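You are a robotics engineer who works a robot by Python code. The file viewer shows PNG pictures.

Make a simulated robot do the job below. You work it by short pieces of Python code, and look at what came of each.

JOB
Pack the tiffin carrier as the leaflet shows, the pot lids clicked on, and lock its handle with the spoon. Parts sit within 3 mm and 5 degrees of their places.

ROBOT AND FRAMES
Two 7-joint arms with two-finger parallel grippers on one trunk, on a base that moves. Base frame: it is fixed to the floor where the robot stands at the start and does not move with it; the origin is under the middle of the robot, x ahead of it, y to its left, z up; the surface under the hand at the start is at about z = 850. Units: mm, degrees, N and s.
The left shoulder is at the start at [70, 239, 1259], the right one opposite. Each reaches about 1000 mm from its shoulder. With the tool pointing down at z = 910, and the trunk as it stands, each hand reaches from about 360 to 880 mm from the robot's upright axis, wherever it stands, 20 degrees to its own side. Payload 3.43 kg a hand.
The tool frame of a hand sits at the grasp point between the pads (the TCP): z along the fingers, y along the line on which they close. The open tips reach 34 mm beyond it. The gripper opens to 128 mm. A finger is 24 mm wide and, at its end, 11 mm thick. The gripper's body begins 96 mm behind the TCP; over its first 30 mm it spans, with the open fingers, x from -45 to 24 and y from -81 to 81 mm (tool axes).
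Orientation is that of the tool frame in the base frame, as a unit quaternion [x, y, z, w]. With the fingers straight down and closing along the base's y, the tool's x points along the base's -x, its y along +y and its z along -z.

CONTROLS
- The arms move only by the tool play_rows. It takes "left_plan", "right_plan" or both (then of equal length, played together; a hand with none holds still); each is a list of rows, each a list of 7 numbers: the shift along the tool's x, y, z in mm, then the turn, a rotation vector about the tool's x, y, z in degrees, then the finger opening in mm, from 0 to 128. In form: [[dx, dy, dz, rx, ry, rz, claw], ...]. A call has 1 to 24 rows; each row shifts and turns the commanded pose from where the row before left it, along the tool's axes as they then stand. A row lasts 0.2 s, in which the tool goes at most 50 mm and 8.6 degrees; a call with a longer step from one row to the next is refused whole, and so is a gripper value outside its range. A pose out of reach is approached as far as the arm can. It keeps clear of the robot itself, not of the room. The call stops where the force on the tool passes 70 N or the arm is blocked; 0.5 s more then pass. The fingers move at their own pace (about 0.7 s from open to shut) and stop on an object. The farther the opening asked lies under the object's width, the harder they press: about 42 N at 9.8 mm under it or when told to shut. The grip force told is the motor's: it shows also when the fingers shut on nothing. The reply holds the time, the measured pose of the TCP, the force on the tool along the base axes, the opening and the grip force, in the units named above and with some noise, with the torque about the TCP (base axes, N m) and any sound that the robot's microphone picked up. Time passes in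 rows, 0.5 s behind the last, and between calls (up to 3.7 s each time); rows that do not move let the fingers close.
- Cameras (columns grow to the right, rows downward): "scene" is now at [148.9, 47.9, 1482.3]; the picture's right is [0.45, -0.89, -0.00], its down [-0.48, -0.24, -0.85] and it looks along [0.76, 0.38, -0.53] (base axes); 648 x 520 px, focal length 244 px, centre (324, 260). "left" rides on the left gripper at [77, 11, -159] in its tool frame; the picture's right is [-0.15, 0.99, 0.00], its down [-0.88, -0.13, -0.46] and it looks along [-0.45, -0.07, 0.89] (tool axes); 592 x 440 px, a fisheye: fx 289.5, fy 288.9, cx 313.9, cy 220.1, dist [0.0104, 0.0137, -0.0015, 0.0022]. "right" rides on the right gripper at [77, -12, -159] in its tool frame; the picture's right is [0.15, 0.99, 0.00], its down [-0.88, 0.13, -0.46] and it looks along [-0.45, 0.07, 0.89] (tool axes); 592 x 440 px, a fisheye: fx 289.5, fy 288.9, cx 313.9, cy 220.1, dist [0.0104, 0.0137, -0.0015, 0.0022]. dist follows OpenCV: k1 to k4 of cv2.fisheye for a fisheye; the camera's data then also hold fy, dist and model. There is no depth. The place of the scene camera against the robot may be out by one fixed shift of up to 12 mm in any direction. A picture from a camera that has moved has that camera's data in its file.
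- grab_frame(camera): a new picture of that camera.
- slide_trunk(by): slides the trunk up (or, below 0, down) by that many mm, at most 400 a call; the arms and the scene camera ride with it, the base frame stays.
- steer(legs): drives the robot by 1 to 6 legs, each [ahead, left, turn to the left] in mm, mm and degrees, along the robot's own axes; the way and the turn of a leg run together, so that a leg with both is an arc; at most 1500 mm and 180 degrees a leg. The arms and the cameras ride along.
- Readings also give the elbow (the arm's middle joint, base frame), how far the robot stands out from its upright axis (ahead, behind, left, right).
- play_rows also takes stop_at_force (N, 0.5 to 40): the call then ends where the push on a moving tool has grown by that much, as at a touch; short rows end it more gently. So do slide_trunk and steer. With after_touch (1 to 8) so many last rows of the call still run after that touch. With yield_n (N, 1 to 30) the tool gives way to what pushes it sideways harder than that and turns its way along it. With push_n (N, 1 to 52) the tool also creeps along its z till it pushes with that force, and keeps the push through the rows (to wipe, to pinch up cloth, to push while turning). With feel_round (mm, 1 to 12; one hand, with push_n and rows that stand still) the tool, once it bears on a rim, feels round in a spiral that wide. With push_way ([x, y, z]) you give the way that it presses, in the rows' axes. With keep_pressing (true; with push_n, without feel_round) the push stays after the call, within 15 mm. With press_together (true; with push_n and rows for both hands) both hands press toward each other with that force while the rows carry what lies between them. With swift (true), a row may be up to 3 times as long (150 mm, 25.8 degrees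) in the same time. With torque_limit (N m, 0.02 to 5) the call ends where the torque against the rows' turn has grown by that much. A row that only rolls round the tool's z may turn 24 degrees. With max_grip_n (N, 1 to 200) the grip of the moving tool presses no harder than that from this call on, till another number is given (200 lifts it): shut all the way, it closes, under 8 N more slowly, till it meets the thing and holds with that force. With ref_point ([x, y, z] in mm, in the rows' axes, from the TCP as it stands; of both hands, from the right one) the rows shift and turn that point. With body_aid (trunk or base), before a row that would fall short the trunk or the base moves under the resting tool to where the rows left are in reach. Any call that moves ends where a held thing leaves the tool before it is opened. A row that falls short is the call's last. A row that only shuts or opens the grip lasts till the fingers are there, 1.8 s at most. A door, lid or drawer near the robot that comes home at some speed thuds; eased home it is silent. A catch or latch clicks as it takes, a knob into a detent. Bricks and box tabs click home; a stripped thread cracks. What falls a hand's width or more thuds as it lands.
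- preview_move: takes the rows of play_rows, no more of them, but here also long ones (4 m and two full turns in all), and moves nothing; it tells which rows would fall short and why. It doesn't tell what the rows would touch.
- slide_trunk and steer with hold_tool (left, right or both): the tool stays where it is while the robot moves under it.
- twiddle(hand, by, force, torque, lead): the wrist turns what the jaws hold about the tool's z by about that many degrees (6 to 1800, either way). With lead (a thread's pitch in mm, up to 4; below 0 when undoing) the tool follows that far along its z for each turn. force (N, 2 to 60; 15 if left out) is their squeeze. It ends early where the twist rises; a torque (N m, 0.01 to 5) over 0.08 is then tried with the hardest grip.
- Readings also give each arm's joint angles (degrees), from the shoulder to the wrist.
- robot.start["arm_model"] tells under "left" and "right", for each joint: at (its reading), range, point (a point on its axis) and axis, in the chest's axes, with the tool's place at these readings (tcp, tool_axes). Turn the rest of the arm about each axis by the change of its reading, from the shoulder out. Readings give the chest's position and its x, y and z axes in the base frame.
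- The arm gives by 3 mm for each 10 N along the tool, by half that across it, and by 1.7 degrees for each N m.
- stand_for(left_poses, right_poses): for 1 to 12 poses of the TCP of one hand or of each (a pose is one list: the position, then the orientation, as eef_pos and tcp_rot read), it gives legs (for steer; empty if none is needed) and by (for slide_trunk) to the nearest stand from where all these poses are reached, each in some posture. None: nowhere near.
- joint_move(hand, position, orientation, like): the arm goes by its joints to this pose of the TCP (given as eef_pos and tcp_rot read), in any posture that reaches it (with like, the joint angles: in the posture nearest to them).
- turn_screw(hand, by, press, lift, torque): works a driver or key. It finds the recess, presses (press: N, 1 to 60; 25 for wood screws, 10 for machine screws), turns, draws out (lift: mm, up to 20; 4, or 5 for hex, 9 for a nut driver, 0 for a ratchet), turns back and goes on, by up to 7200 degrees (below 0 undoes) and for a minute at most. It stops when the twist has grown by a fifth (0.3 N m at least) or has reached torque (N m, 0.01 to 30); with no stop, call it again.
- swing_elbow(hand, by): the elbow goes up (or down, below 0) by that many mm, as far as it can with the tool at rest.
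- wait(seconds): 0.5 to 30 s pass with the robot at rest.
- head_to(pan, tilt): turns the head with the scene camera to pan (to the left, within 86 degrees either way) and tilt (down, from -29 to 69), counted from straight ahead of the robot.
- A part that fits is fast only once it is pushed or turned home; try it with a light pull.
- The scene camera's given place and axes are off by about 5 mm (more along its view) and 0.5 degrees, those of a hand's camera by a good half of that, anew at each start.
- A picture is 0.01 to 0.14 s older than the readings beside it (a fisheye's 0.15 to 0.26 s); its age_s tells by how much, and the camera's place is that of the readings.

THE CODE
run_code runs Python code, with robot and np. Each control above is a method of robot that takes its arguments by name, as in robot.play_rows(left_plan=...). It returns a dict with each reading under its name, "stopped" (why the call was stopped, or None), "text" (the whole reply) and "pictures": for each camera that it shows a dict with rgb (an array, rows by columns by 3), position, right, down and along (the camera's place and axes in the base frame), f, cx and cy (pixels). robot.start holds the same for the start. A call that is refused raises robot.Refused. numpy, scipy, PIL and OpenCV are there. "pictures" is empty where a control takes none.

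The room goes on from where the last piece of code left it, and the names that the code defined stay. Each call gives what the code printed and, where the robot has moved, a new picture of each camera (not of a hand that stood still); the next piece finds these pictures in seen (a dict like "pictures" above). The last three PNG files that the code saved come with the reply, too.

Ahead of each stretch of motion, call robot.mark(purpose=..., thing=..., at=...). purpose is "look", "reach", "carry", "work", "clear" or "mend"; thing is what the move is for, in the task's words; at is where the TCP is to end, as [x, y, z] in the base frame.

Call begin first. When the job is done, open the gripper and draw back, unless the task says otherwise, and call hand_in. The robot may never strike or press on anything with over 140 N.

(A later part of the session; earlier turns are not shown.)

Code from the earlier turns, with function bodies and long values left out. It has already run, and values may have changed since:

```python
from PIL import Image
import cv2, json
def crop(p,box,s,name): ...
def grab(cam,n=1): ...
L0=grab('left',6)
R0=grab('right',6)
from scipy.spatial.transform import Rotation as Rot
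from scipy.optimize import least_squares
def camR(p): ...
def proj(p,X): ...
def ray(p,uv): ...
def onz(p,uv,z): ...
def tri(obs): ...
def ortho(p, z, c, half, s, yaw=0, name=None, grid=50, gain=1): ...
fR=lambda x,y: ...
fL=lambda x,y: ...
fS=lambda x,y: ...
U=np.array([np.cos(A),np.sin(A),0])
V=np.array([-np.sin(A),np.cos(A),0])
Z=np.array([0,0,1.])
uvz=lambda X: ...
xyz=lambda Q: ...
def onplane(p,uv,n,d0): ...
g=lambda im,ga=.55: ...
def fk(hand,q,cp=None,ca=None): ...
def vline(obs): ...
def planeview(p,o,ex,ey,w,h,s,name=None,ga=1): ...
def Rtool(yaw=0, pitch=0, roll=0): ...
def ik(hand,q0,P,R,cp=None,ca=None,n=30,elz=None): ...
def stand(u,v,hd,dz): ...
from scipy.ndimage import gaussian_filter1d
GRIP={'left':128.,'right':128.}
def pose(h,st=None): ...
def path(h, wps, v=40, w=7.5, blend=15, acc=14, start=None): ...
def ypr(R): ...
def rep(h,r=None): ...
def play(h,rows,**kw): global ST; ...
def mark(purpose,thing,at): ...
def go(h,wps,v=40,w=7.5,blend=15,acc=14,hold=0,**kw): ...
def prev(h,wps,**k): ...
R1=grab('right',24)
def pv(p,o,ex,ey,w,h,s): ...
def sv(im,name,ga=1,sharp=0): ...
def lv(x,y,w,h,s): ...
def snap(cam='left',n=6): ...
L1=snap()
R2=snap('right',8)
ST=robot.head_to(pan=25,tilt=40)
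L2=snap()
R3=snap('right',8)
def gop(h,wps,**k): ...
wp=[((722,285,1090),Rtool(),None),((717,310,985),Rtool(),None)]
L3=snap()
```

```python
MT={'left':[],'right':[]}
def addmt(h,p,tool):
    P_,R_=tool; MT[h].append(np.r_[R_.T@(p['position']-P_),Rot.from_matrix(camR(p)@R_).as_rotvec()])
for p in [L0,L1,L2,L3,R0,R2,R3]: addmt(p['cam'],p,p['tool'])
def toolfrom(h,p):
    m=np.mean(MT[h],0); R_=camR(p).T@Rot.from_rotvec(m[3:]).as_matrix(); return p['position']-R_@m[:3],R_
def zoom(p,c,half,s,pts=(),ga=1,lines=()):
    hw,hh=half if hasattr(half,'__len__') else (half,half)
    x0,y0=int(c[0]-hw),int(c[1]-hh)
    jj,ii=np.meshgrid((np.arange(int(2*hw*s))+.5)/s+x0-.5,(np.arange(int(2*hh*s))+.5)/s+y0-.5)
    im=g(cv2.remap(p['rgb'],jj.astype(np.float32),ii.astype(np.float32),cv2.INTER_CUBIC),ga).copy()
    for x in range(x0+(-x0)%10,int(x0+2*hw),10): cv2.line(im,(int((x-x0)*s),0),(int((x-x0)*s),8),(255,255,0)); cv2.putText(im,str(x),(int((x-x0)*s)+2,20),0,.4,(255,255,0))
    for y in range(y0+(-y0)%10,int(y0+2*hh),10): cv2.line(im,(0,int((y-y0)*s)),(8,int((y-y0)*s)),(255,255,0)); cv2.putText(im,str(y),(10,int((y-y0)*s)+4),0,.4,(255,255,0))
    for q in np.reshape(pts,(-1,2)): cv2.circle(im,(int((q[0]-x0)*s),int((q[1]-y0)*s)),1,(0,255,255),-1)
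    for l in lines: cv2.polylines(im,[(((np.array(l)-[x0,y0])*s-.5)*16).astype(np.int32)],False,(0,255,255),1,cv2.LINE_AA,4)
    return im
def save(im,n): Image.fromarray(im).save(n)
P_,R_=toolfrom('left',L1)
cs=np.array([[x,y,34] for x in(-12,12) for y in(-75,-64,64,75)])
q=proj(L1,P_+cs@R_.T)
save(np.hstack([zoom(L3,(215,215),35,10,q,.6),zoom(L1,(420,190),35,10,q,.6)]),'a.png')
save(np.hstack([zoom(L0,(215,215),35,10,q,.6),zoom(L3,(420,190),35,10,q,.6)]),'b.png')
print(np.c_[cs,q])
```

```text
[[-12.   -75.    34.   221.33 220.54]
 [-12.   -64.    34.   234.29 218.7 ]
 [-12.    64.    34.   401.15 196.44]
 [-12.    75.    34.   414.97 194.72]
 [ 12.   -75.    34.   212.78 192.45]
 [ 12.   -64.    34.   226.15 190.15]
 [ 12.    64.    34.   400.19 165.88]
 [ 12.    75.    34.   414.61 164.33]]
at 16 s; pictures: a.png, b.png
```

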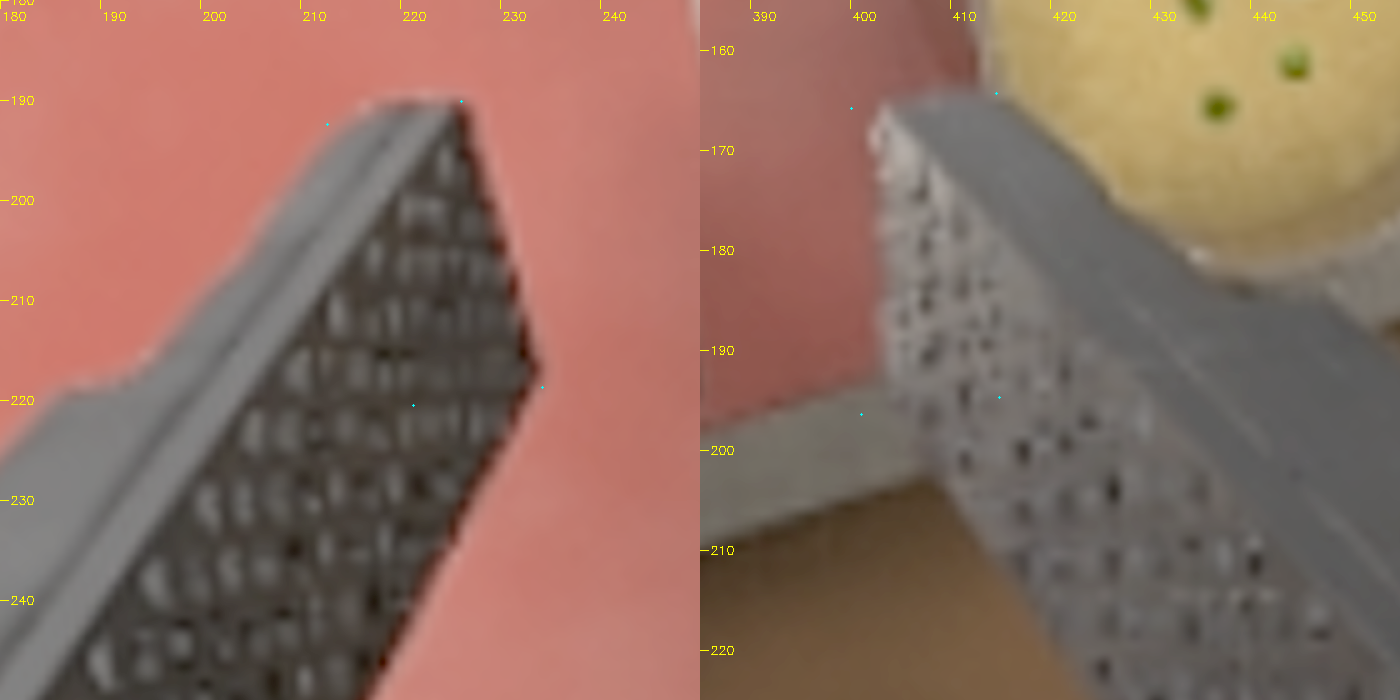

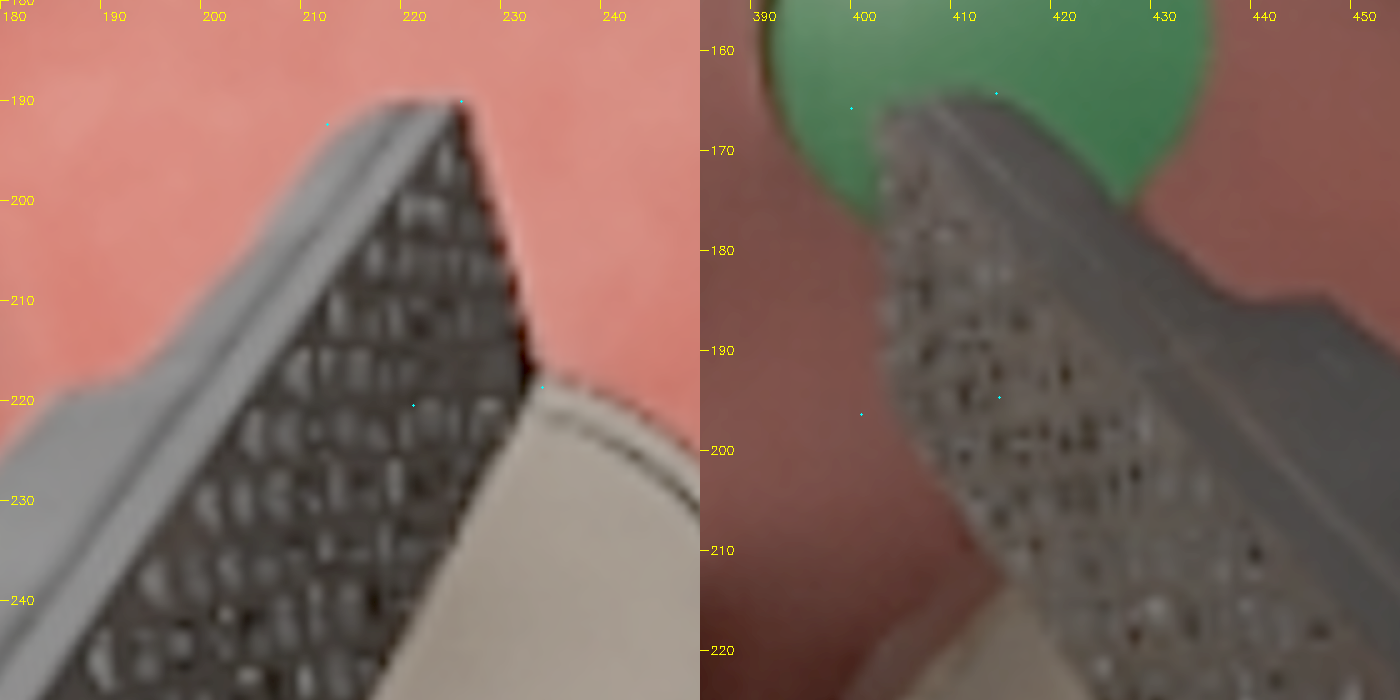

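```python
from scipy.ndimage import map_coordinates
CAL={'left':np.zeros(6),'right':np.zeros(6),'scene':np.zeros(6)}
def cc(p,c=None):
    c=CAL[p['cam']] if c is None else c
    R=camR(p); R2_=Rot.from_rotvec(np.radians(c[3:])).as_matrix()@R
    q=dict(p); q['position']=p['position']+R.T@c[:3]; q['right'],q['down'],q['along']=R2_; return q
def gmask(p,op=128):
    P_,R_=toolfrom(p['cam'],p); m=np.zeros((440,592),np.uint8)
    for s in(-1,1):
        for (z0,z1,t) in((-100,34,11),(-100,0,20)):
            cs=np.array([[x,s*(op/2+y),z] for x in(-12.5,12.5) for y in(0,t) for z in np.linspace(z0,z1,6)])
            cv2.fillConvexPoly(m,cv2.convexHull(proj(cc(p),P_+cs@R_.T).astype(np.int32)),1)
    poly=[(100,335),(112,296),(300,286),(525,251),(592,330),(592,440),(60,440)] if p['cam']=='left' else [(78,290),(110,262),(300,298),(518,308),(565,400),(565,440),(30,440)]
    cv2.fillPoly(m,[np.array(poly,np.int32)],1)
    return cv2.dilate(m,np.ones((9,9)))
FE={'gray':[1/3,1/3,1/3],'b':[0,0,1],'g':[0,1,0],'gr':[-1,1,0],'gb':[0,.5,.5],'r':[1,0,0]}
def edges(p,X,Nn,span,fe,sign,op=128,thr=3):
    # X,Nn world points and normals; sign: gradient sign going along +N; 'ridge' for bright line
    pc=cc(p); im=p['rgb'].astype(float)@np.array(FE[fe]); m=gmask(p,p.get('op',op)) if p['cam']!='scene' else np.zeros(im.shape)
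    ts=np.linspace(-span,span,61); out=[]
    uv=proj(pc,X[:,None]+ts[None,:,None]*Nn[:,None])
    pr=map_coordinates(im,[uv[...,1]-.5,uv[...,0]-.5],order=3,mode='nearest')
    for k in range(len(X)):
        u=uv[k]
        if u.min()<2 or u[:,0].max()>im.shape[1]-2 or u[:,1].max()>im.shape[0]-2 or m[int(u[30,1]),int(u[30,0])]: continue
        dpx=np.linalg.norm(u[31]-u[30])
        d=gaussian_filter1d(pr[k],.5/dpx,order=1,mode='nearest')/dpx
        d=np.abs(d) if sign==0 else d*sign
        i=np.argmax(d)
        if i<3 or i>57 or d[i]<thr: continue
        f=i+.5*(d[i-1]-d[i+1])/(d[i-1]-2*d[i]+d[i+1]); out.append([np.interp(f,np.arange(61),u[:,0]),np.interp(f,np.arange(61),u[:,1])])
    return np.array(out).reshape(-1,2)
def circ(c,r,n=72,a0=0,a1=360):
    a=np.radians(np.linspace(a0,a1,n,endpoint=(a1-a0)<360)); N=np.cos(a)[:,None]*U+np.sin(a)[:,None]*V; return xyz(c)+r*N,N
def cedge(p,c,r,span,fe,sign,n=48,a=(0,360),thr=3): return edges(p,*circ(c,r,n,*a),span,fe,sign,thr=thr)
def cres(pc,pts,c,r):
    X=onz(pc,pts,c[2]); d=X-xyz(c); n=d/np.linalg.norm(d,axis=1,keepdims=True); X0=xyz(c)+r*n
    q0=proj(pc,X0); t=proj(pc,X0+np.cross(Z,n)*.1)-q0; t/=np.linalg.norm(t,axis=1,keepdims=True); e=pts-q0
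    return e[:,0]*t[:,1]-e[:,1]*t[:,0]
def fitc(views,c,r,fe,sign,spans=(4,2),free='uvr',n=72,a=(0,360),thr=3,show=True):
    x=np.array([*c,r],float); idx=['uvzr'.index(k) for k in free]
    for sp in spans:
        ob=[(cc(p),cedge(p,x[:3],x[3],sp,fe,sign,n,a,thr)) for p in views]; ob=[o for o in ob if len(o[1])]
        def f(y):
            z=x.copy();z[idx]=y; return np.concatenate([cres(pc,pt,z[:3],z[3]) for pc,pt in ob])
        s=least_squares(f,x[idx],loss='cauchy',f_scale=.4); x[idx]=s.x
    if show: print('fit',x.round(2),'n',len(s.fun),'mad px',np.median(np.abs(s.fun)).round(2))
    return x,ob
OB={'bread':([717,310,903],56.5,'b',-1),'potL':([703,473,887],17.5,'b',1),'potM':([819,133,887],17.5,'b',1),'potR':([725,-230,887],17.5,'b',1),'dal':([847,317,903],56.5,'gr',-1),'empty':([840,-183,903],56.5,'gr',-1),'base':([840,7,858],63,'gr',-1)}
NV=dict(L0=L0,L1=L1,L2=L2,L3=L3,R0=R0,R2=R2,R3=R3)
for k,(c,r,fe,sg) in OB.items():
    for n,p in NV.items():
        if n in('L1','R2'): continue
        try: print(k,n,end=' '); fitc([p],c,r,fe,sg,(5,3,2))
        except Exception as e: print('x')
```

```text
bread L0 fit [718.11 309.71 903.    57.68] n 72 mad px 0.12
bread L2 fit [717.13 312.24 903.    57.73] n 72 mad px 0.11
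bread L3 fit [716.09 307.48 903.    58.2 ] n 72 mad px 0.14
bread R0 fit [720.64 320.42 903.    58.38] n 46 mad px 0.11
bread R3 fit [745.45 284.33 903.    91.79] n 10 mad px 0.16
potL L0 fit [704.64 473.32 887.    17.72] n 72 mad px 0.1
potL L2 fit [704.2  475.65 887.    17.87] n 72 mad px 0.08
potL L3 fit [702.08 472.23 887.    18.01] n 72 mad px 0.09
potL R0 x
potL R3 fit [704.28 471.03 887.    18.62] n 20 mad px 0.03
potM L0 fit [817.76 132.3  887.    17.32] n 72 mad px 0.08
potM L2 fit [818.16 133.22 887.    17.37] n 72 mad px 0.1
potM L3 x
potM R0 fit [822.26 135.42 887.    17.64] n 72 mad px 0.05
potM R3 fit [821.69 137.43 887.    16.54] n 67 mad px 0.12
potR L0 fit [ 721.34 -228.6   887.     17.17] n 72 mad px 0.07
potR L2 fit [ 722.09 -228.51  887.     17.12] n 72 mad px 0.08
potR L3 fit [ 720.41 -232.16  887.     17.2 ] n 32 mad px 0.12
potR R0 fit [ 725.27 -231.35  887.     17.61] n 72 mad px 0.07
potR R3 fit [ 725.65 -230.25  887.     16.99] n 27 mad px 0.09
dal L0 fit [846.21 318.91 903.    57.52] n 28 mad px 0.12
dal L2 fit [846.33 321.58 903.    57.97] n 33 mad px 0.05
dal L3 fit [846.26 316.89 903.    58.07] n 15 mad px 0.16
dal R0 fit [1259.94  208.14  903.    483.88] n 1 mad px 0.0
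dal R3 x
empty L0 fit [ 841.41 -182.37  903.     62.84] n 11 mad px 0.02
empty L2 fit [ 835.06 -184.61  903.     56.35] n 23 mad px 0.04
empty L3 fit [ 835.42 -190.85  903.     57.29] n 34 mad px 0.05
empty R0 fit [ 840.91 -183.82  903.     57.79] n 63 mad px 0.09
empty R3 fit [ 845.49 -182.56  903.     57.71] n 21 mad px 0.05
base L0 fit [837.76   6.67 858.    65.57] n 34 mad px 0.02
base L2 fit [837.7    9.25 858.    65.05] n 66 mad px 0.04
base L3 fit [837.22   3.29 858.    65.51] n 33 mad px 0.05
base R0 fit [841.25  13.66 858.    64.66] n 35 mad px 0.03
base R3 fit [844.53  14.19 858.    65.11] n 49 mad px 0.07
at 16 s; pictures: none, as the robot has not moved
```

```python
PAR=dict(tin_z=905,tin_r=57.5,pot_z=887,pot_r=17.5,base_z=859,base_r=65,mat_z=855,mat_a=0.,mat_u0=635,mat_u1=925,mat_v0=-287,mat_v1=534)
KIND=dict(bread='tin',dal='tin',empty='tin',potL='pot',potM='pot',potR='pot',base='base')
for k,(c,r,fe,sg) in OB.items(): PAR[k+'_u'],PAR[k+'_v']=c[:2]
PAR['empty_u']=838;PAR['base_u']=839;PAR['potR_u']=723
BV=dict(L0=L0,L1=L1,L2=L2,L3=L3,R0=R0,R2=R2,R3=R3)
COBS=[] # (viewname, (ukey,vkey,zkey,rkey), pts)
LOBS=[]
def addc(vn,keys,fe,sg,a=(0,360),spans=(4,2),minn=20,thr=3):
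    x=[PAR[k] for k in keys]
    try: x2,ob=fitc([BV[vn]],x[:3],x[3],fe,sg,spans,free='uv',a=a,show=False,thr=thr)
    except Exception: return
    pc,pt=ob[0]; e=cres(pc,pt,x2[:3],x2[3]); pt=pt[np.abs(e)<1.0]
    if len(pt)>=minn and np.linalg.norm(x2[:2]-x[:2])<12: COBS.append((vn,keys,pt))
def matline(P,k,t):
    a=np.radians(P['mat_a']); u=U*np.cos(a)+V*np.sin(a); v=np.cross(Z,u)
    n,d=(u,v) if k[0]=='u' else (v,u)
    return n*P['mat_'+k]+Z*P['mat_z']+np.asarray(t)[:,None]*d,n*(1 if k[1]=='1' else -1),d
def lres(pc,P,k,pt):
    X0,n,d=matline(P,k,[0]); X=onz(pc,pt,P['mat_z']); X1=X0+((X-X0)@d)[:,None]*d
    q0=proj(pc,X1); t=proj(pc,X1+d*.1)-q0; t/=np.linalg.norm(t,axis=1,keepdims=True); e=pt-q0
    return e[:,0]*t[:,1]-e[:,1]*t[:,0]
def addl(vn):
    p=BV[vn]
    for k in('u0','u1','v0','v1'):
        X,n,d=matline(PAR,k,np.linspace(-275,520,80) if k[0]=='u' else np.linspace(645,915,30))
        if (p['position']-X[0])@n>0: continue
        pt=edges(p,X,np.tile(n,(len(X),1)),7,'gr',1,thr=8)
        if len(pt)<10: continue
        W=onz(cc(p),pt,PAR['mat_z']); t=(W@d)/300;t-=t.mean(); e=lres(cc(p),PAR,k,pt)
        s=least_squares(lambda c:np.polyval(c,t)-e,[0,0,np.median(e)],loss='cauchy',f_scale=.2); pt=pt[np.abs(s.fun)<.4]
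        if len(pt)>=10: LOBS.append((vn,k,pt))
for vn in BV:
    for k,(c,r,fe,sg) in OB.items(): addc(vn,(k+'_u',k+'_v',KIND[k]+'_z',KIND[k]+'_r'),fe,sg)
    addl(vn)
FOBS={'left':[([12,-64.1,34],(226.4,189.8)),([-12,-64.1,34],(234.3,217.3)),([12,64.1,34],(402.4,165.3)),([-12,64.1,34],(403.4,194.8))],'right':[]}
PRI={}
def ba(wf=1.5,sp=.25,sr=.03,verbose=True):
    keys=list(PAR); vn=list(BV); n=len(keys)
    x0=np.r_[[PAR[k] for k in keys],CAL['left'],CAL['right'],np.zeros(6*len(vn))]
    def f(x,det=False):
        P=dict(zip(keys,x)); C={'left':x[n:n+6],'right':x[n+6:n+12]}; D=x[n+12:].reshape(-1,6)
        pcs={v:cc(BV[v],C[BV[v]['cam']]+D[i]) for i,v in enumerate(vn)}; r=[]
        for v,ks,pt in COBS:
            e=cres(pcs[v],pt,[P[k] for k in ks[:3]],P[ks[3]]); r.append(e/.15*np.sqrt(5/len(pt)))
            if det and np.sqrt((e**2).mean())>.3: print('  ',v,ks[0],len(pt),np.sqrt((e**2).mean()).round(2))
        for v,k,pt in LOBS:
            e=lres(pcs[v],P,k,pt); r.append(e/.2*np.sqrt(3/len(pt)))
            if det and np.sqrt((e**2).mean())>.3: print('  ',v,k,len(pt),np.sqrt((e**2).mean()).round(2))
        for h in C:
            p=next(p for p in BV.values() if p['cam']==h); P_,R_=toolfrom(h,p)
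            for X,uv in FOBS[h]:
                e=proj(cc(p,C[h]),P_+R_@np.array(X))-uv; r.append(e*wf)
                if det: print('  finger',e)
            r.append(C[h]/[2,2,3,.3,.3,.3])
        for k,(m,s_) in PRI.items(): r.append([(P[k]-m)/s_])
        r.append((D/[sp,sp,sp,sr,sr,sr]).ravel()); r.append((x[:n]-x0[:n])/100)
        return np.concatenate(r)
    s=least_squares(f,x0,loss='soft_l1',f_scale=1.,max_nfev=25); x=s.x; sd=np.sqrt(np.diag(np.linalg.inv(s.jac.T@s.jac)))
    PAR.update(zip(keys,x)); CAL['left']=x[n:n+6];CAL['right']=x[n+6:n+12]
    if verbose:
        f(x,True); print(', '.join(f'{k} {x[i]:.1f}±{sd[i]:.1f}' for i,k in enumerate(keys))); print(CAL,sd[n:n+12]); print(x[n+12:].reshape(-1,6))
print([(v,k[0],len(p)) for v,k,p in COBS]);print([(v,k,len(p)) for v,k,p in LOBS])
ba()
```

```text
[('L0', 'bread_u', 72), ('L0', 'potL_u', 72), ('L0', 'potM_u', 72), ('L0', 'potR_u', 72), ('L0', 'dal_u', 28), ('L0', 'base_u', 34), ('L1', 'bread_u', 72), ('L1', 'potL_u', 72), ('L1', 'potM_u', 72), ('L1', 'potR_u', 72), ('L1', 'dal_u', 32), ('L1', 'empty_u', 22), ('L1', 'base_u', 66), ('L2', 'bread_u', 72), ('L2', 'potL_u', 72), ('L2', 'potM_u', 72), ('L2', 'potR_u', 72), ('L2', 'dal_u', 34), ('L2', 'empty_u', 23), ('L2', 'base_u', 66), ('L3', 'bread_u', 65), ('L3', 'potL_u', 72), ('L3', 'potR_u', 32), ('L3', 'empty_u', 29), ('L3', 'base_u', 33), ('R0', 'bread_u', 47), ('R0', 'potM_u', 72), ('R0', 'potR_u', 72), ('R0', 'empty_u', 63), ('R0', 'base_u', 35), ('R2', 'potL_u', 21), ('R2', 'potM_u', 39), ('R2', 'potR_u', 29), ('R2', 'base_u', 37), ('R3', 'potL_u', 21), ('R3', 'potM_u', 55), ('R3', 'potR_u', 27), ('R3', 'base_u', 48)]
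[('L0', 'u1', 23), ('L0', 'v0', 16), ('L0', 'v1', 30), ('L1', 'u0', 65), ('L1', 'u1', 49), ('L1', 'v0', 21), ('L1', 'v1', 30), ('L2', 'u0', 71), ('L2', 'u1', 49), ('L2', 'v0', 21), ('L2', 'v1', 30), ('L3', 'u0', 40), ('L3', 'u1', 10), ('L3', 'v1', 19), ('R0', 'u1', 25), ('R0', 'v0', 29), ('R2', 'v0', 18), ('R3', 'v0', 18)]
   L3 empty_u 29 0.35
   R3 potM_u 55 0.37
   L1 v1 30 0.31
  finger [-0.27 -0.97]
  finger [0.15 0.4 ]
  finger [ 0.22 -1.23]
  finger [0.2 0.3]
tin_z 907.3±1.0, tin_r 56.7±0.1, pot_z 888.4±1.1, pot_r 17.4±0.0, base_z 861.8±1.1, base_r 64.6±0.1, mat_z 861.5±1.1, mat_a 0.1±0.1, mat_u0 634.5±0.7, mat_u1 917.7±1.0, mat_v0 -288.1±1.7, mat_v1 525.3±1.6, bread_u 717.7±0.7, bread_v 306.3±0.4, potL_u 705.5±0.9, potL_v 467.9±0.6, potM_u 817.9±0.8, potM_v 129.6±0.5, potR_u 721.4±1.0, potR_v -232.2±1.0, dal_u 844.6±0.9, dal_v 314.8±0.5, empty_u 834.4±1.0, empty_v -185.9±0.9, base_u 836.7±0.8, base_v 5.8±0.7
{'left': array([0.69, 0.17, 2.76, 0.16, 0.42, 0.  ]), 'right': array([-0.73, -3.14,  1.73,  0.17,  0.18, -0.22]), 'scene': array([0., 0., 0., 0., 0., 0.])} [0.35 0.46 0.83 0.07 0.06 0.1  1.17 1.3  1.08 0.08 0.1  0.07]
[[ 0.26 -0.19 -0.2  -0.01  0.01  0.03]
 [-0.96  0.35  0.57  0.02 -0.03 -0.02]
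 [-0.11 -0.31 -1.01 -0.01  0.06  0.03]
 [ 0.14  1.46  1.06  0.01 -0.01 -0.1 ]
 [ 0.5  -1.89  0.31 -0.02 -0.    0.09]
 [-1.75  0.02 -3.48  0.    0.01 -0.05]
 [ 0.01  0.35  0.07  0.02 -0.01 -0.  ]]
at 16 s; pictures: none, as the robot has not moved
```

```python
L4=snap(); R4=snap('right',8)
for a,b in[(L3,L4),(R3,R4),(R2,R3),(L1,L2)]:
    print(uvz(a['position']),uvz(b['position']),np.degrees(Rot.from_matrix(camR(a)@camR(b).T).as_rotvec()))
fitc([L3],[717,307,907],56.7,'b',-1);fitc([L4],[717,307,907],56.7,'b',-1)
for p in(R2,R3,R4): fitc([p],[837,6,861],64.6,'gr',-1)
print(seen.keys(), [ (k,v['position']) for k,v in seen.items()])
```

```text
[ 638.07  319.3  1147.2 ] [ 638.07  319.3  1147.2 ] [0. 0. 0.]
[ 347.01 -230.51 1122.8 ] [ 346.93 -230.39 1122.9 ] [-0. -0.  0.]
[ 347.88 -228.75 1122.5 ] [ 347.01 -230.51 1122.8 ] [-0.04 -0.01  0.06]
[ 676.64  152.26 1357.  ] [ 677.79  150.39 1356.  ] [0.02 0.2  0.02]
fit [715.99 306.29 907.    56.75] n 72 mad px 0.14
fit [716.01 306.29 907.    56.77] n 72 mad px 0.14
fit [838.75  10.   861.    65.04] n 50 mad px 0.09
fit [839.19   8.85 861.    64.94] n 53 mad px 0.08
fit [839.39   8.98 861.    64.95] n 54 mad px 0.09
dict_keys(['scene', 'right', 'left']) [('scene', array([ 239.4,  -66.8, 1577.6])), ('right', array([ 385.9, -156.6, 1122.9])), ('left', array([ 561.6,  440.1, 1147.2]))]
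at 16 s; pictures: none, as the robot has not moved
```

```python
def chrom(p):
    im=p['rgb'].astype(np.float32); G=im[...,1]
    gx=cv2.Sobel(G,cv2.CV_32F,1,0,ksize=3)/8; gy=cv2.Sobel(G,cv2.CV_32F,0,1,ksize=3)/8
    jj,ii=np.meshgrid(np.arange(592)-296.,np.arange(440)-220.); gr=gx*jj+gy*ii
    bl=cv2.GaussianBlur(im,(0,0),3); sat=(bl.max(2)-bl.min(2))/(bl.max(2)+5); m=(cv2.dilate((sat>.28).astype(np.uint8),np.ones((5,5)))==0)&(np.abs(gr)>1500)
    for c in(0,2):
        d=im[...,c]*bl[...,1]/(bl[...,c]+.1)-G; print(c,m.sum(),np.round((d[m]*gr[m]).sum()/(gr[m]**2).sum(),5),end='; ')
    print()
for p in(L0,L2,R1,R0): chrom(p)
def ov(p,name,s=2.4,ga=.7):
    pc=cc(p); ls=[proj(pc,circ([PAR[k+'_u'],PAR[k+'_v'],PAR[KIND[k]+'_z']],PAR[KIND[k]+'_r'],73,0,359.9)[0]) for k in KIND]
    pts=np.vstack([pt for v,k,pt in COBS+LOBS if BV[v] is p]); save(zoom(p,(296,180),(296,170),s,pts,ga),name)
ov(L3,'a.png');ov(L2,'b.png');ov(R3,'c.png')
```

```text
0 15812 -1e-05; 2 15812 1e-05; 
0 9801 -1e-05; 2 9801 1e-05; 
0 14927 1e-05; 2 14927 0.0; 
0 11183 -2e-05; 2 11183 0.0;
at 16 s; pictures: a.png, b.png, c.png
```

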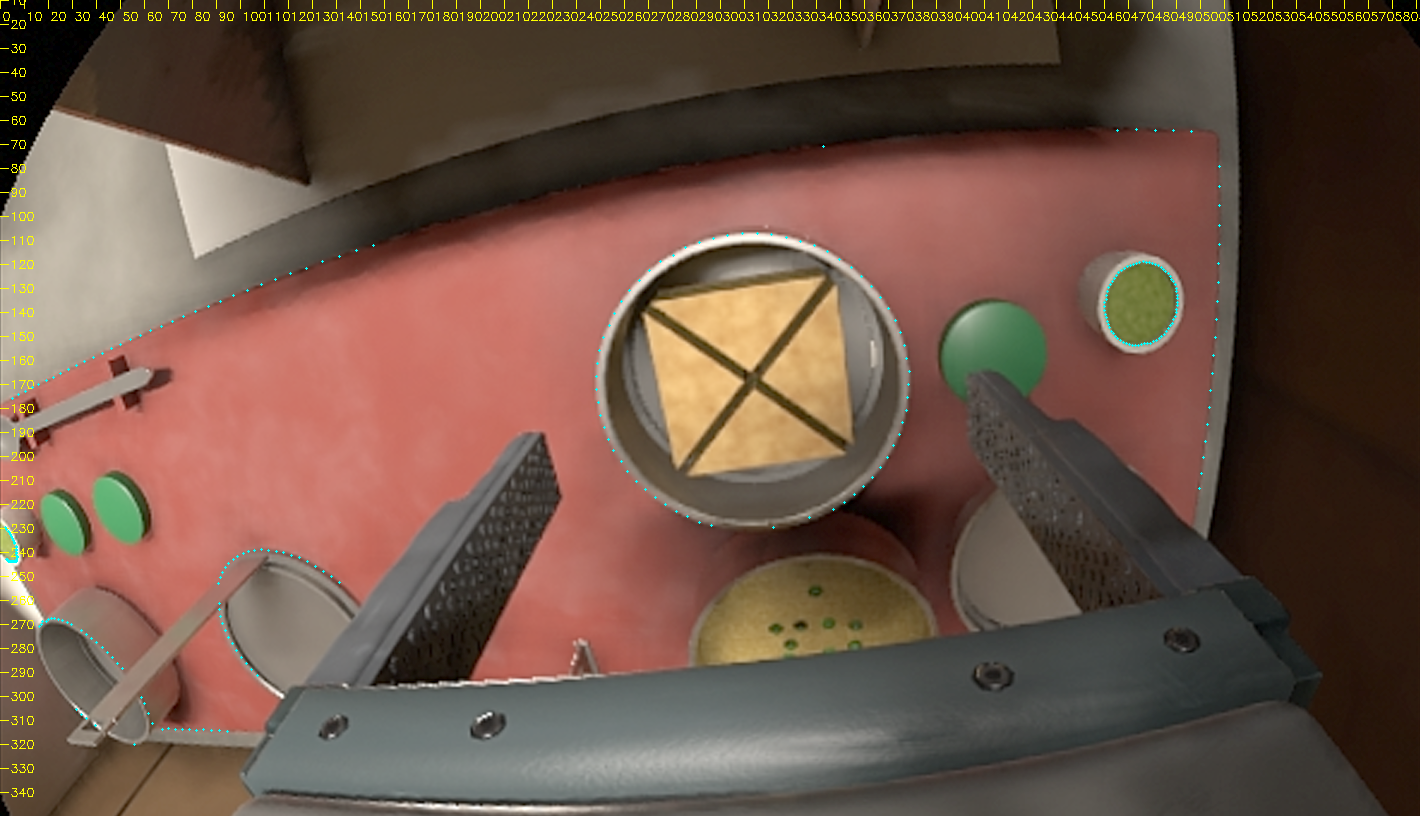

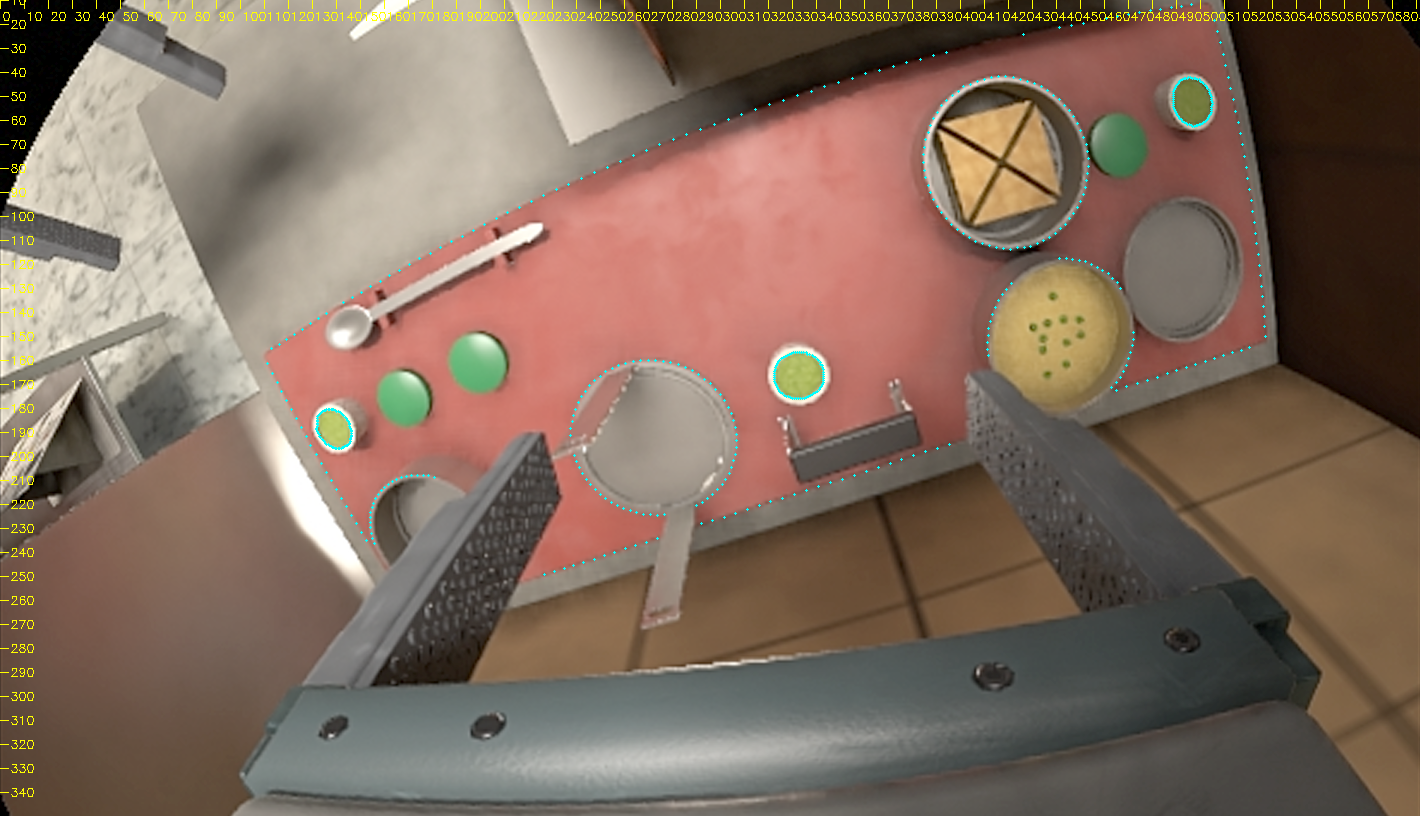

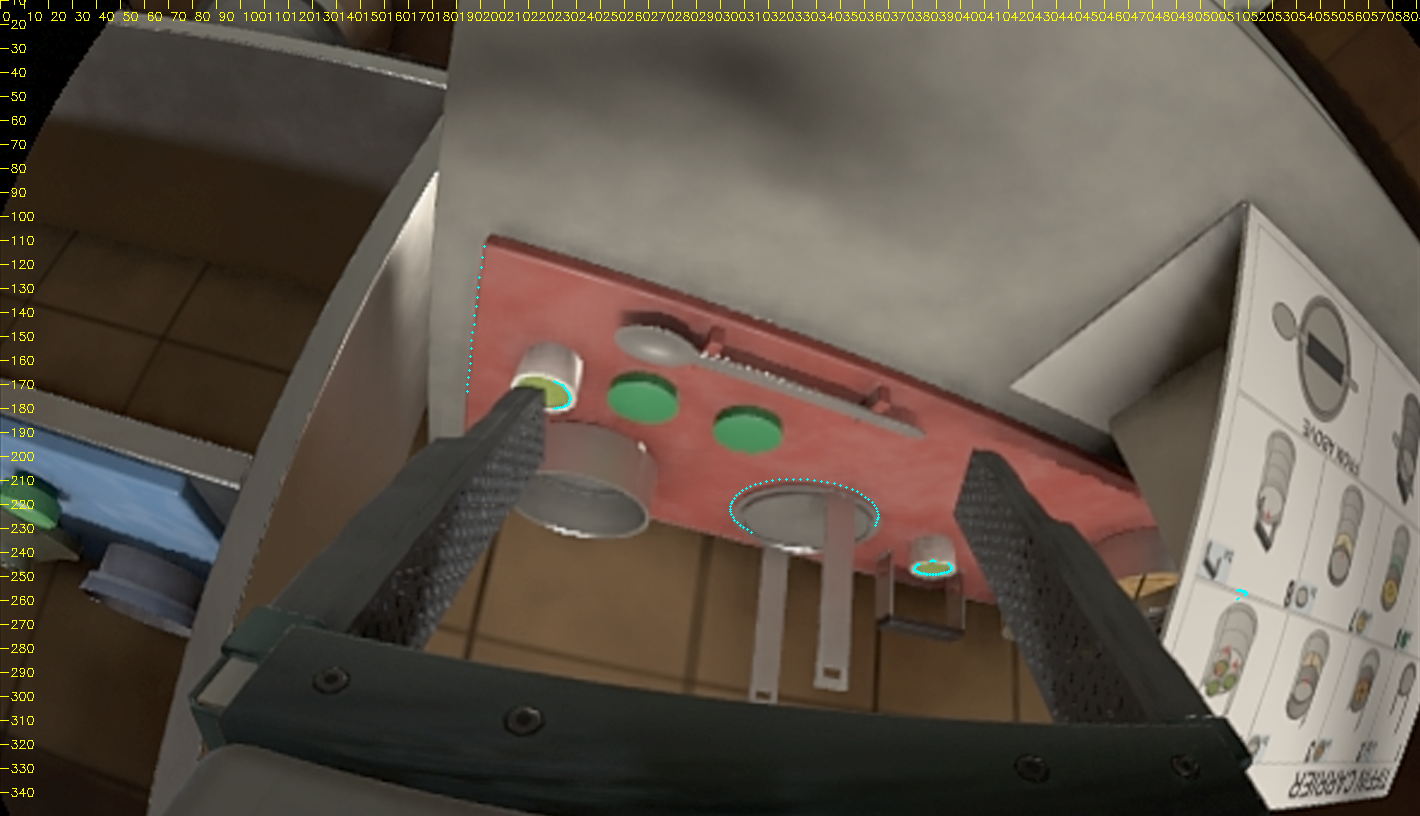

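```python
COBS=[o for o in COBS if not(o[0] in('R2','R3') and o[1][0]=='potL_u')]
ba(sp=.5,sr=.05)
fR2=lambda x,y:np.array([420-x/6,315-y/6]); fL1=lambda x,y:np.array([110+x/5,90+y/5])
for nm,o in {'far top L':[(R2,fR2(572,70)),(L1,fL1(866,892))],'far top R':[(R2,fR2(640,74)),(L1,fL1(790,910))],'near top L':[(R2,fR2(398,100)),(L1,fL1(688,528)),(R0,fR(1084,603))],'near top R':[(R2,fR2(474,108)),(L1,fL1(600,555)),(R0,fR(1018,606))],'far slot':[(R2,fR2(605,89)),(L1,fL1(832,875))],'near slot':[(R2,fR2(434,143)),(L1,fL1(650,520)),(R0,fR(1033,588))]}.items():
    X,e=tri([(cc(p),q) for p,q in o]); print(nm,uvz(X),e)
R4=snap('right',20)
save(zoom(R4,(300,215),(95,45),8,ga=.6)[::-1,::-1],'a.png')
save(zoom(R0,(338,215),(50,50),10,ga=.6),'b.png')
```

```text
finger [-0.03 -1.09]
  finger [0.22 0.26]
  finger [ 0.12 -0.5 ]
  finger [-0.07  0.89]
tin_z 907.0±1.1, tin_r 56.8±0.1, pot_z 888.3±1.1, pot_r 17.5±0.1, base_z 861.6±1.1, base_r 64.7±0.2, mat_z 860.9±1.2, mat_a 0.4±0.1, mat_u0 635.2±0.8, mat_u1 919.0±0.9, mat_v0 -291.7±1.7, mat_v1 523.0±1.9, bread_u 716.9±0.7, bread_v 306.8±0.6, potL_u 703.8±1.0, potL_v 468.9±0.9, potM_u 818.1±0.7, potM_v 130.3±0.6, potR_u 723.3±1.0, potR_v -231.8±1.0, dal_u 844.1±0.9, dal_v 316.0±0.7, empty_u 836.3±0.9, empty_v -184.9±1.1, base_u 837.6±0.8, base_v 6.7±0.7
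{'left': array([-0.05, -0.02,  2.15,  0.18,  0.2 ,  0.22]), 'right': array([ 0.23, -3.54,  2.14,  0.27,  0.24,  0.1 ]), 'scene': array([0., 0., 0., 0., 0., 0.])} [0.38 0.46 0.8  0.07 0.08 0.11 1.15 1.24 1.22 0.1  0.11 0.1 ]
[[ 0.07 -0.56 -0.5  -0.01  0.02  0.06]
 [-1.46  0.58  0.89  0.01 -0.09 -0.02]
 [-0.15 -0.32 -0.77  0.    0.04  0.04]
 [ 0.58  0.79  0.85  0.01  0.01 -0.07]
 [ 0.64 -0.53  0.16 -0.03 -0.05  0.05]
 [-1.85 -0.04 -3.71  0.01  0.01 -0.05]
 [ 0.11  0.37  0.64  0.02  0.03  0.  ]]
far top L [ 896.76   23.94 1017.19] [array([-1.4,  0.8]), array([ 1.2, -1.9])]
far top R [ 895.81   -0.75 1018.94] [array([-0.7,  0.4]), array([ 0.7, -1. ])]
near top L [ 776.97   22.68 1019.96] [array([-1.3, -0.9]), array([-0.2, -0. ]), array([ 2. , -0.2])]
near top R [ 775.67   -2.55 1021.49] [array([-1.1, -0.9]), array([-0.3,  0.5]), array([ 2. , -0.4])]
far slot [ 893.88   11.98 1011.2 ] [array([-0.2,  0.1]), array([ 0.2, -0.3])]
near slot [ 775.47    9.51 1009.6 ] [array([-1.1, -0.8]), array([-0.1,  0.8]), array([ 1.9, -0.9])]
at 16 s; pictures: a.png, b.png
```

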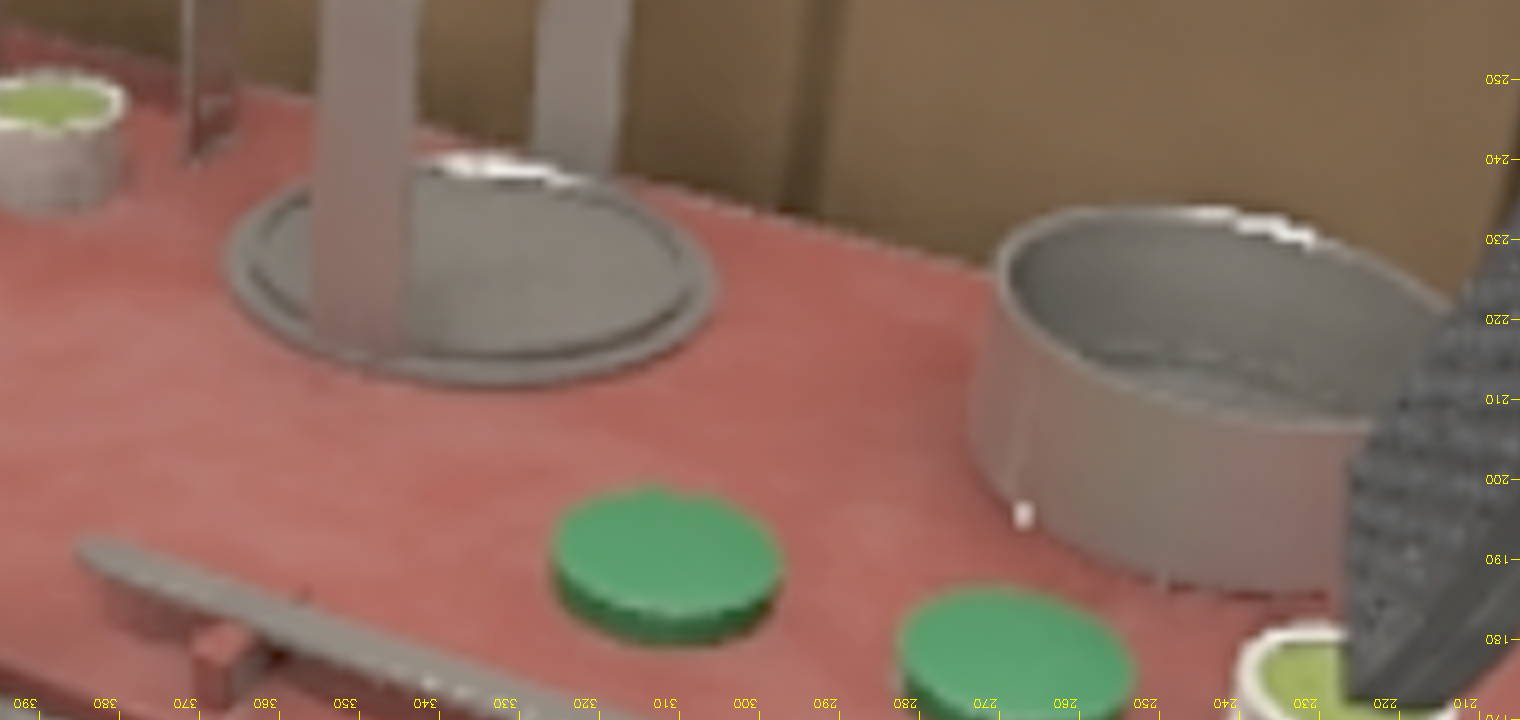

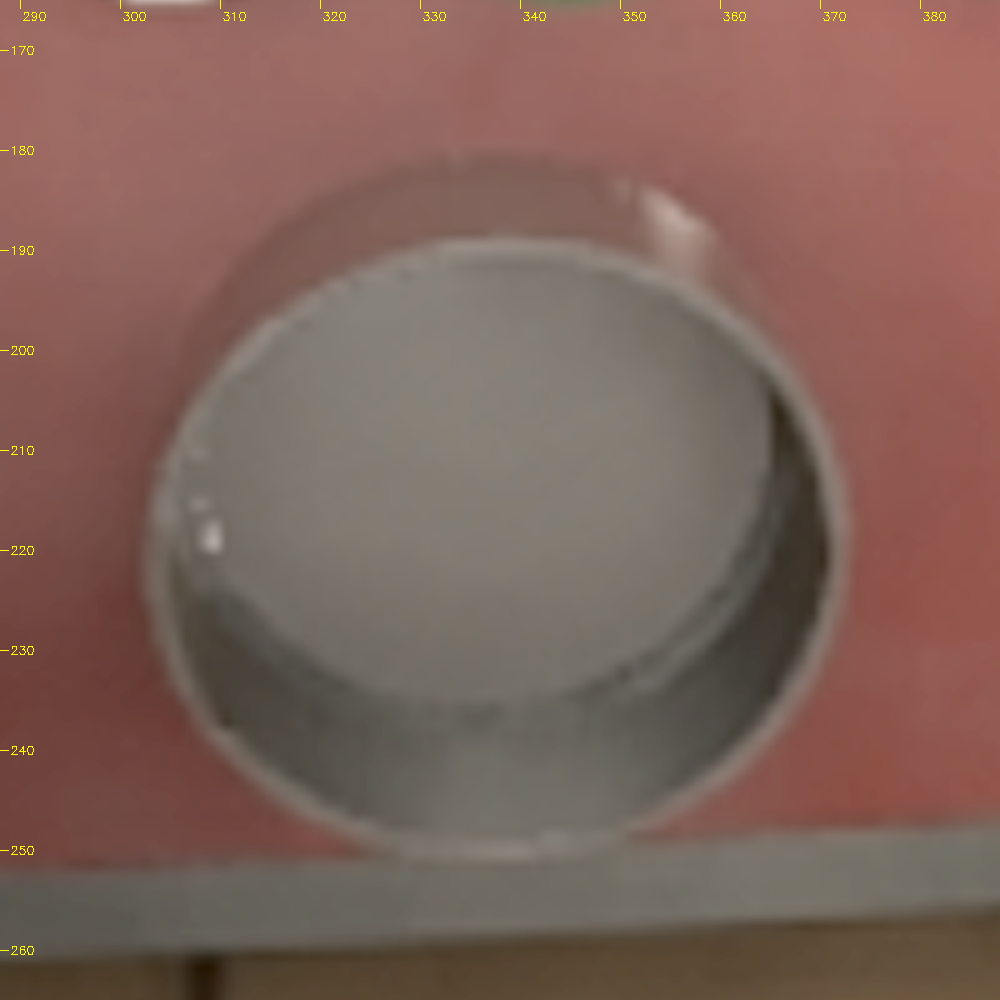

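```python
def pose(h,st=None):
    if st is None: return toolfrom(h,robot.grab_frame(camera=h)['pictures'][h])
    return np.array(st[h+'_eef_pos'],float),Rot.from_quat(st[h+'_tcp_rot']).as_matrix()
LOG=[]
def play(h,rows,**kw):
    global ST
    for i in range(0,len(rows),24):
        ST=robot.play_rows(**{h+'_plan':rows[i:i+24]},**kw)
        if h in ST['pictures']: addmt(h,ST['pictures'][h],pose(h,ST)); LOG.append((h,{k:v for k,v in ST.items() if k!='pictures'},{k:v for k,v in ST['pictures'][h].items() if k!='rgb'}))
        if ST['stopped']: break
    GRIP[h]=rows[-1][6]; rep(h); P_,R_=pose(h); print('   cam-derived',uvz(P_),ypr(R_)); return ST
def here(h='left'): return uvz(pose(h)[0])
def grip(h,w,n=1,**kw): return play(h,[[0,0,0,0,0,0,w]]*n,**kw)
mark('reach','bread tin',(716.5,306.5,914))
gop('left',[((716.5,306.5,960),Rtool(),None),((716.5,306.5,914),None,None)],v=22,acc=10,blend=5)
L5=snap(); fitc([L5],[717,307,907],56.7,'b',-1);
```

```text
t17.8 left uvz [716.8 305.  915.4] ypr [-0.3 -0.  -0.5] F [-0.2 -5.1  2.2] M [-0.2   0.02  0.03] grip 128.2 0.2 | elbow [ 424.  438. 1266.] q [ 56.  68. -76.  86.  79. -71.  30.] chestz 1368.5 | stop None ["left joints allow a turn about the tool's z of: [200.0, -140.0]"]
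   cam-derived [717.37 303.9  914.15] [-0.21 -0.04 -0.45]
fit [716.91 307.71 907.    54.06] n 25 mad px 0.77
at 18 s; pictures: scene, left
```

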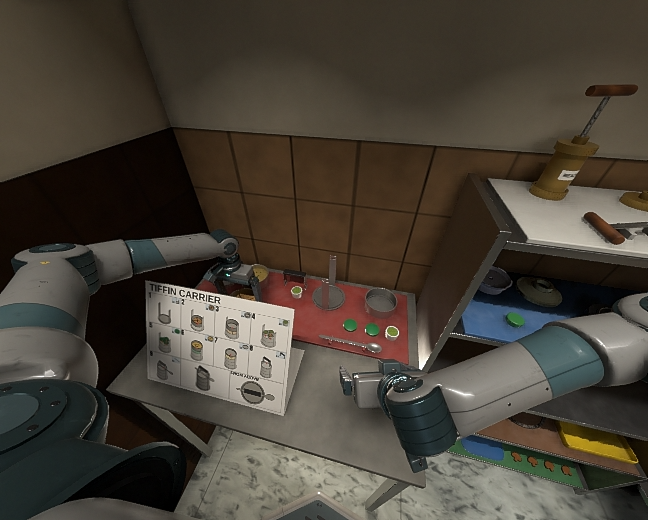

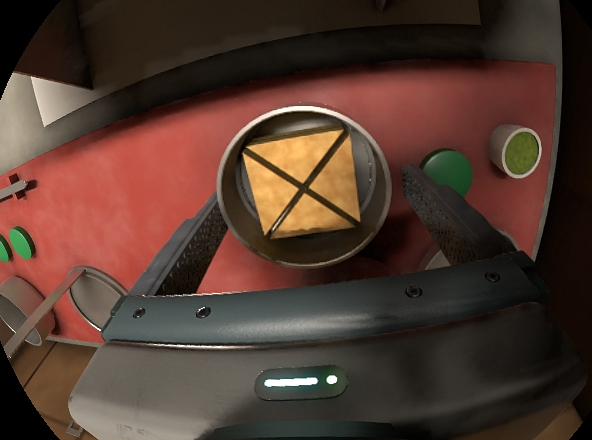

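```python
L6=snap()
print(uvz(L5['position']),uvz(L6['position']))
for p in(L4,L5,L6):
    x,ob=fitc([p],[717,301 if p is not L4 else 306,907],56.7,'b',-1,spans=(7,4,2))
    fitc([p],[703,469,888.3],17.5,'b',1,spans=(7,4,2))
print(uvz(onz(cc(L6),[303,186],907)),uvz(onz(cc(L6),[217.5,195],907)),uvz(onz(cc(L6),[391,175],907)))
save(zoom(L6,(330,190),(150,110),5,lines=[proj(cc(L6),circ([716.5,306.5,907],56.8,73,0,359.9)[0])],ga=.7),'a.png')
R5=snap('right'); save(np.hstack([zoom(R4,(460,240),50,7,ga=.6),zoom(R5,(460,240),50,7,ga=.6)])[::-1,::-1],'b.png')
S2=snap('scene',3); save(zoom(S2,(200,280),(110,70),6,ga=.6),'c.png')
```

```text
[ 641.08  316.54 1074.6 ] [ 641.08  316.54 1074.6 ]
fit [715.83 306.37 907.    56.88] n 72 mad px 0.14
fit [702.39 468.49 888.3   17.71] n 72 mad px 0.08
fit [708.99 297.41 907.    55.37] n 63 mad px 0.27
fit [701.99 465.48 888.3   17.34] n 72 mad px 0.07
fit [708.11 297.56 907.    54.64] n 63 mad px 0.41
fit [701.99 465.48 888.3   17.34] n 72 mad px 0.06
[702.27 298.5  907.  ] [699.67 242.93 907.  ] [702.32 352.89 907.  ]
at 18 s; pictures: a.png, b.png, c.png
```

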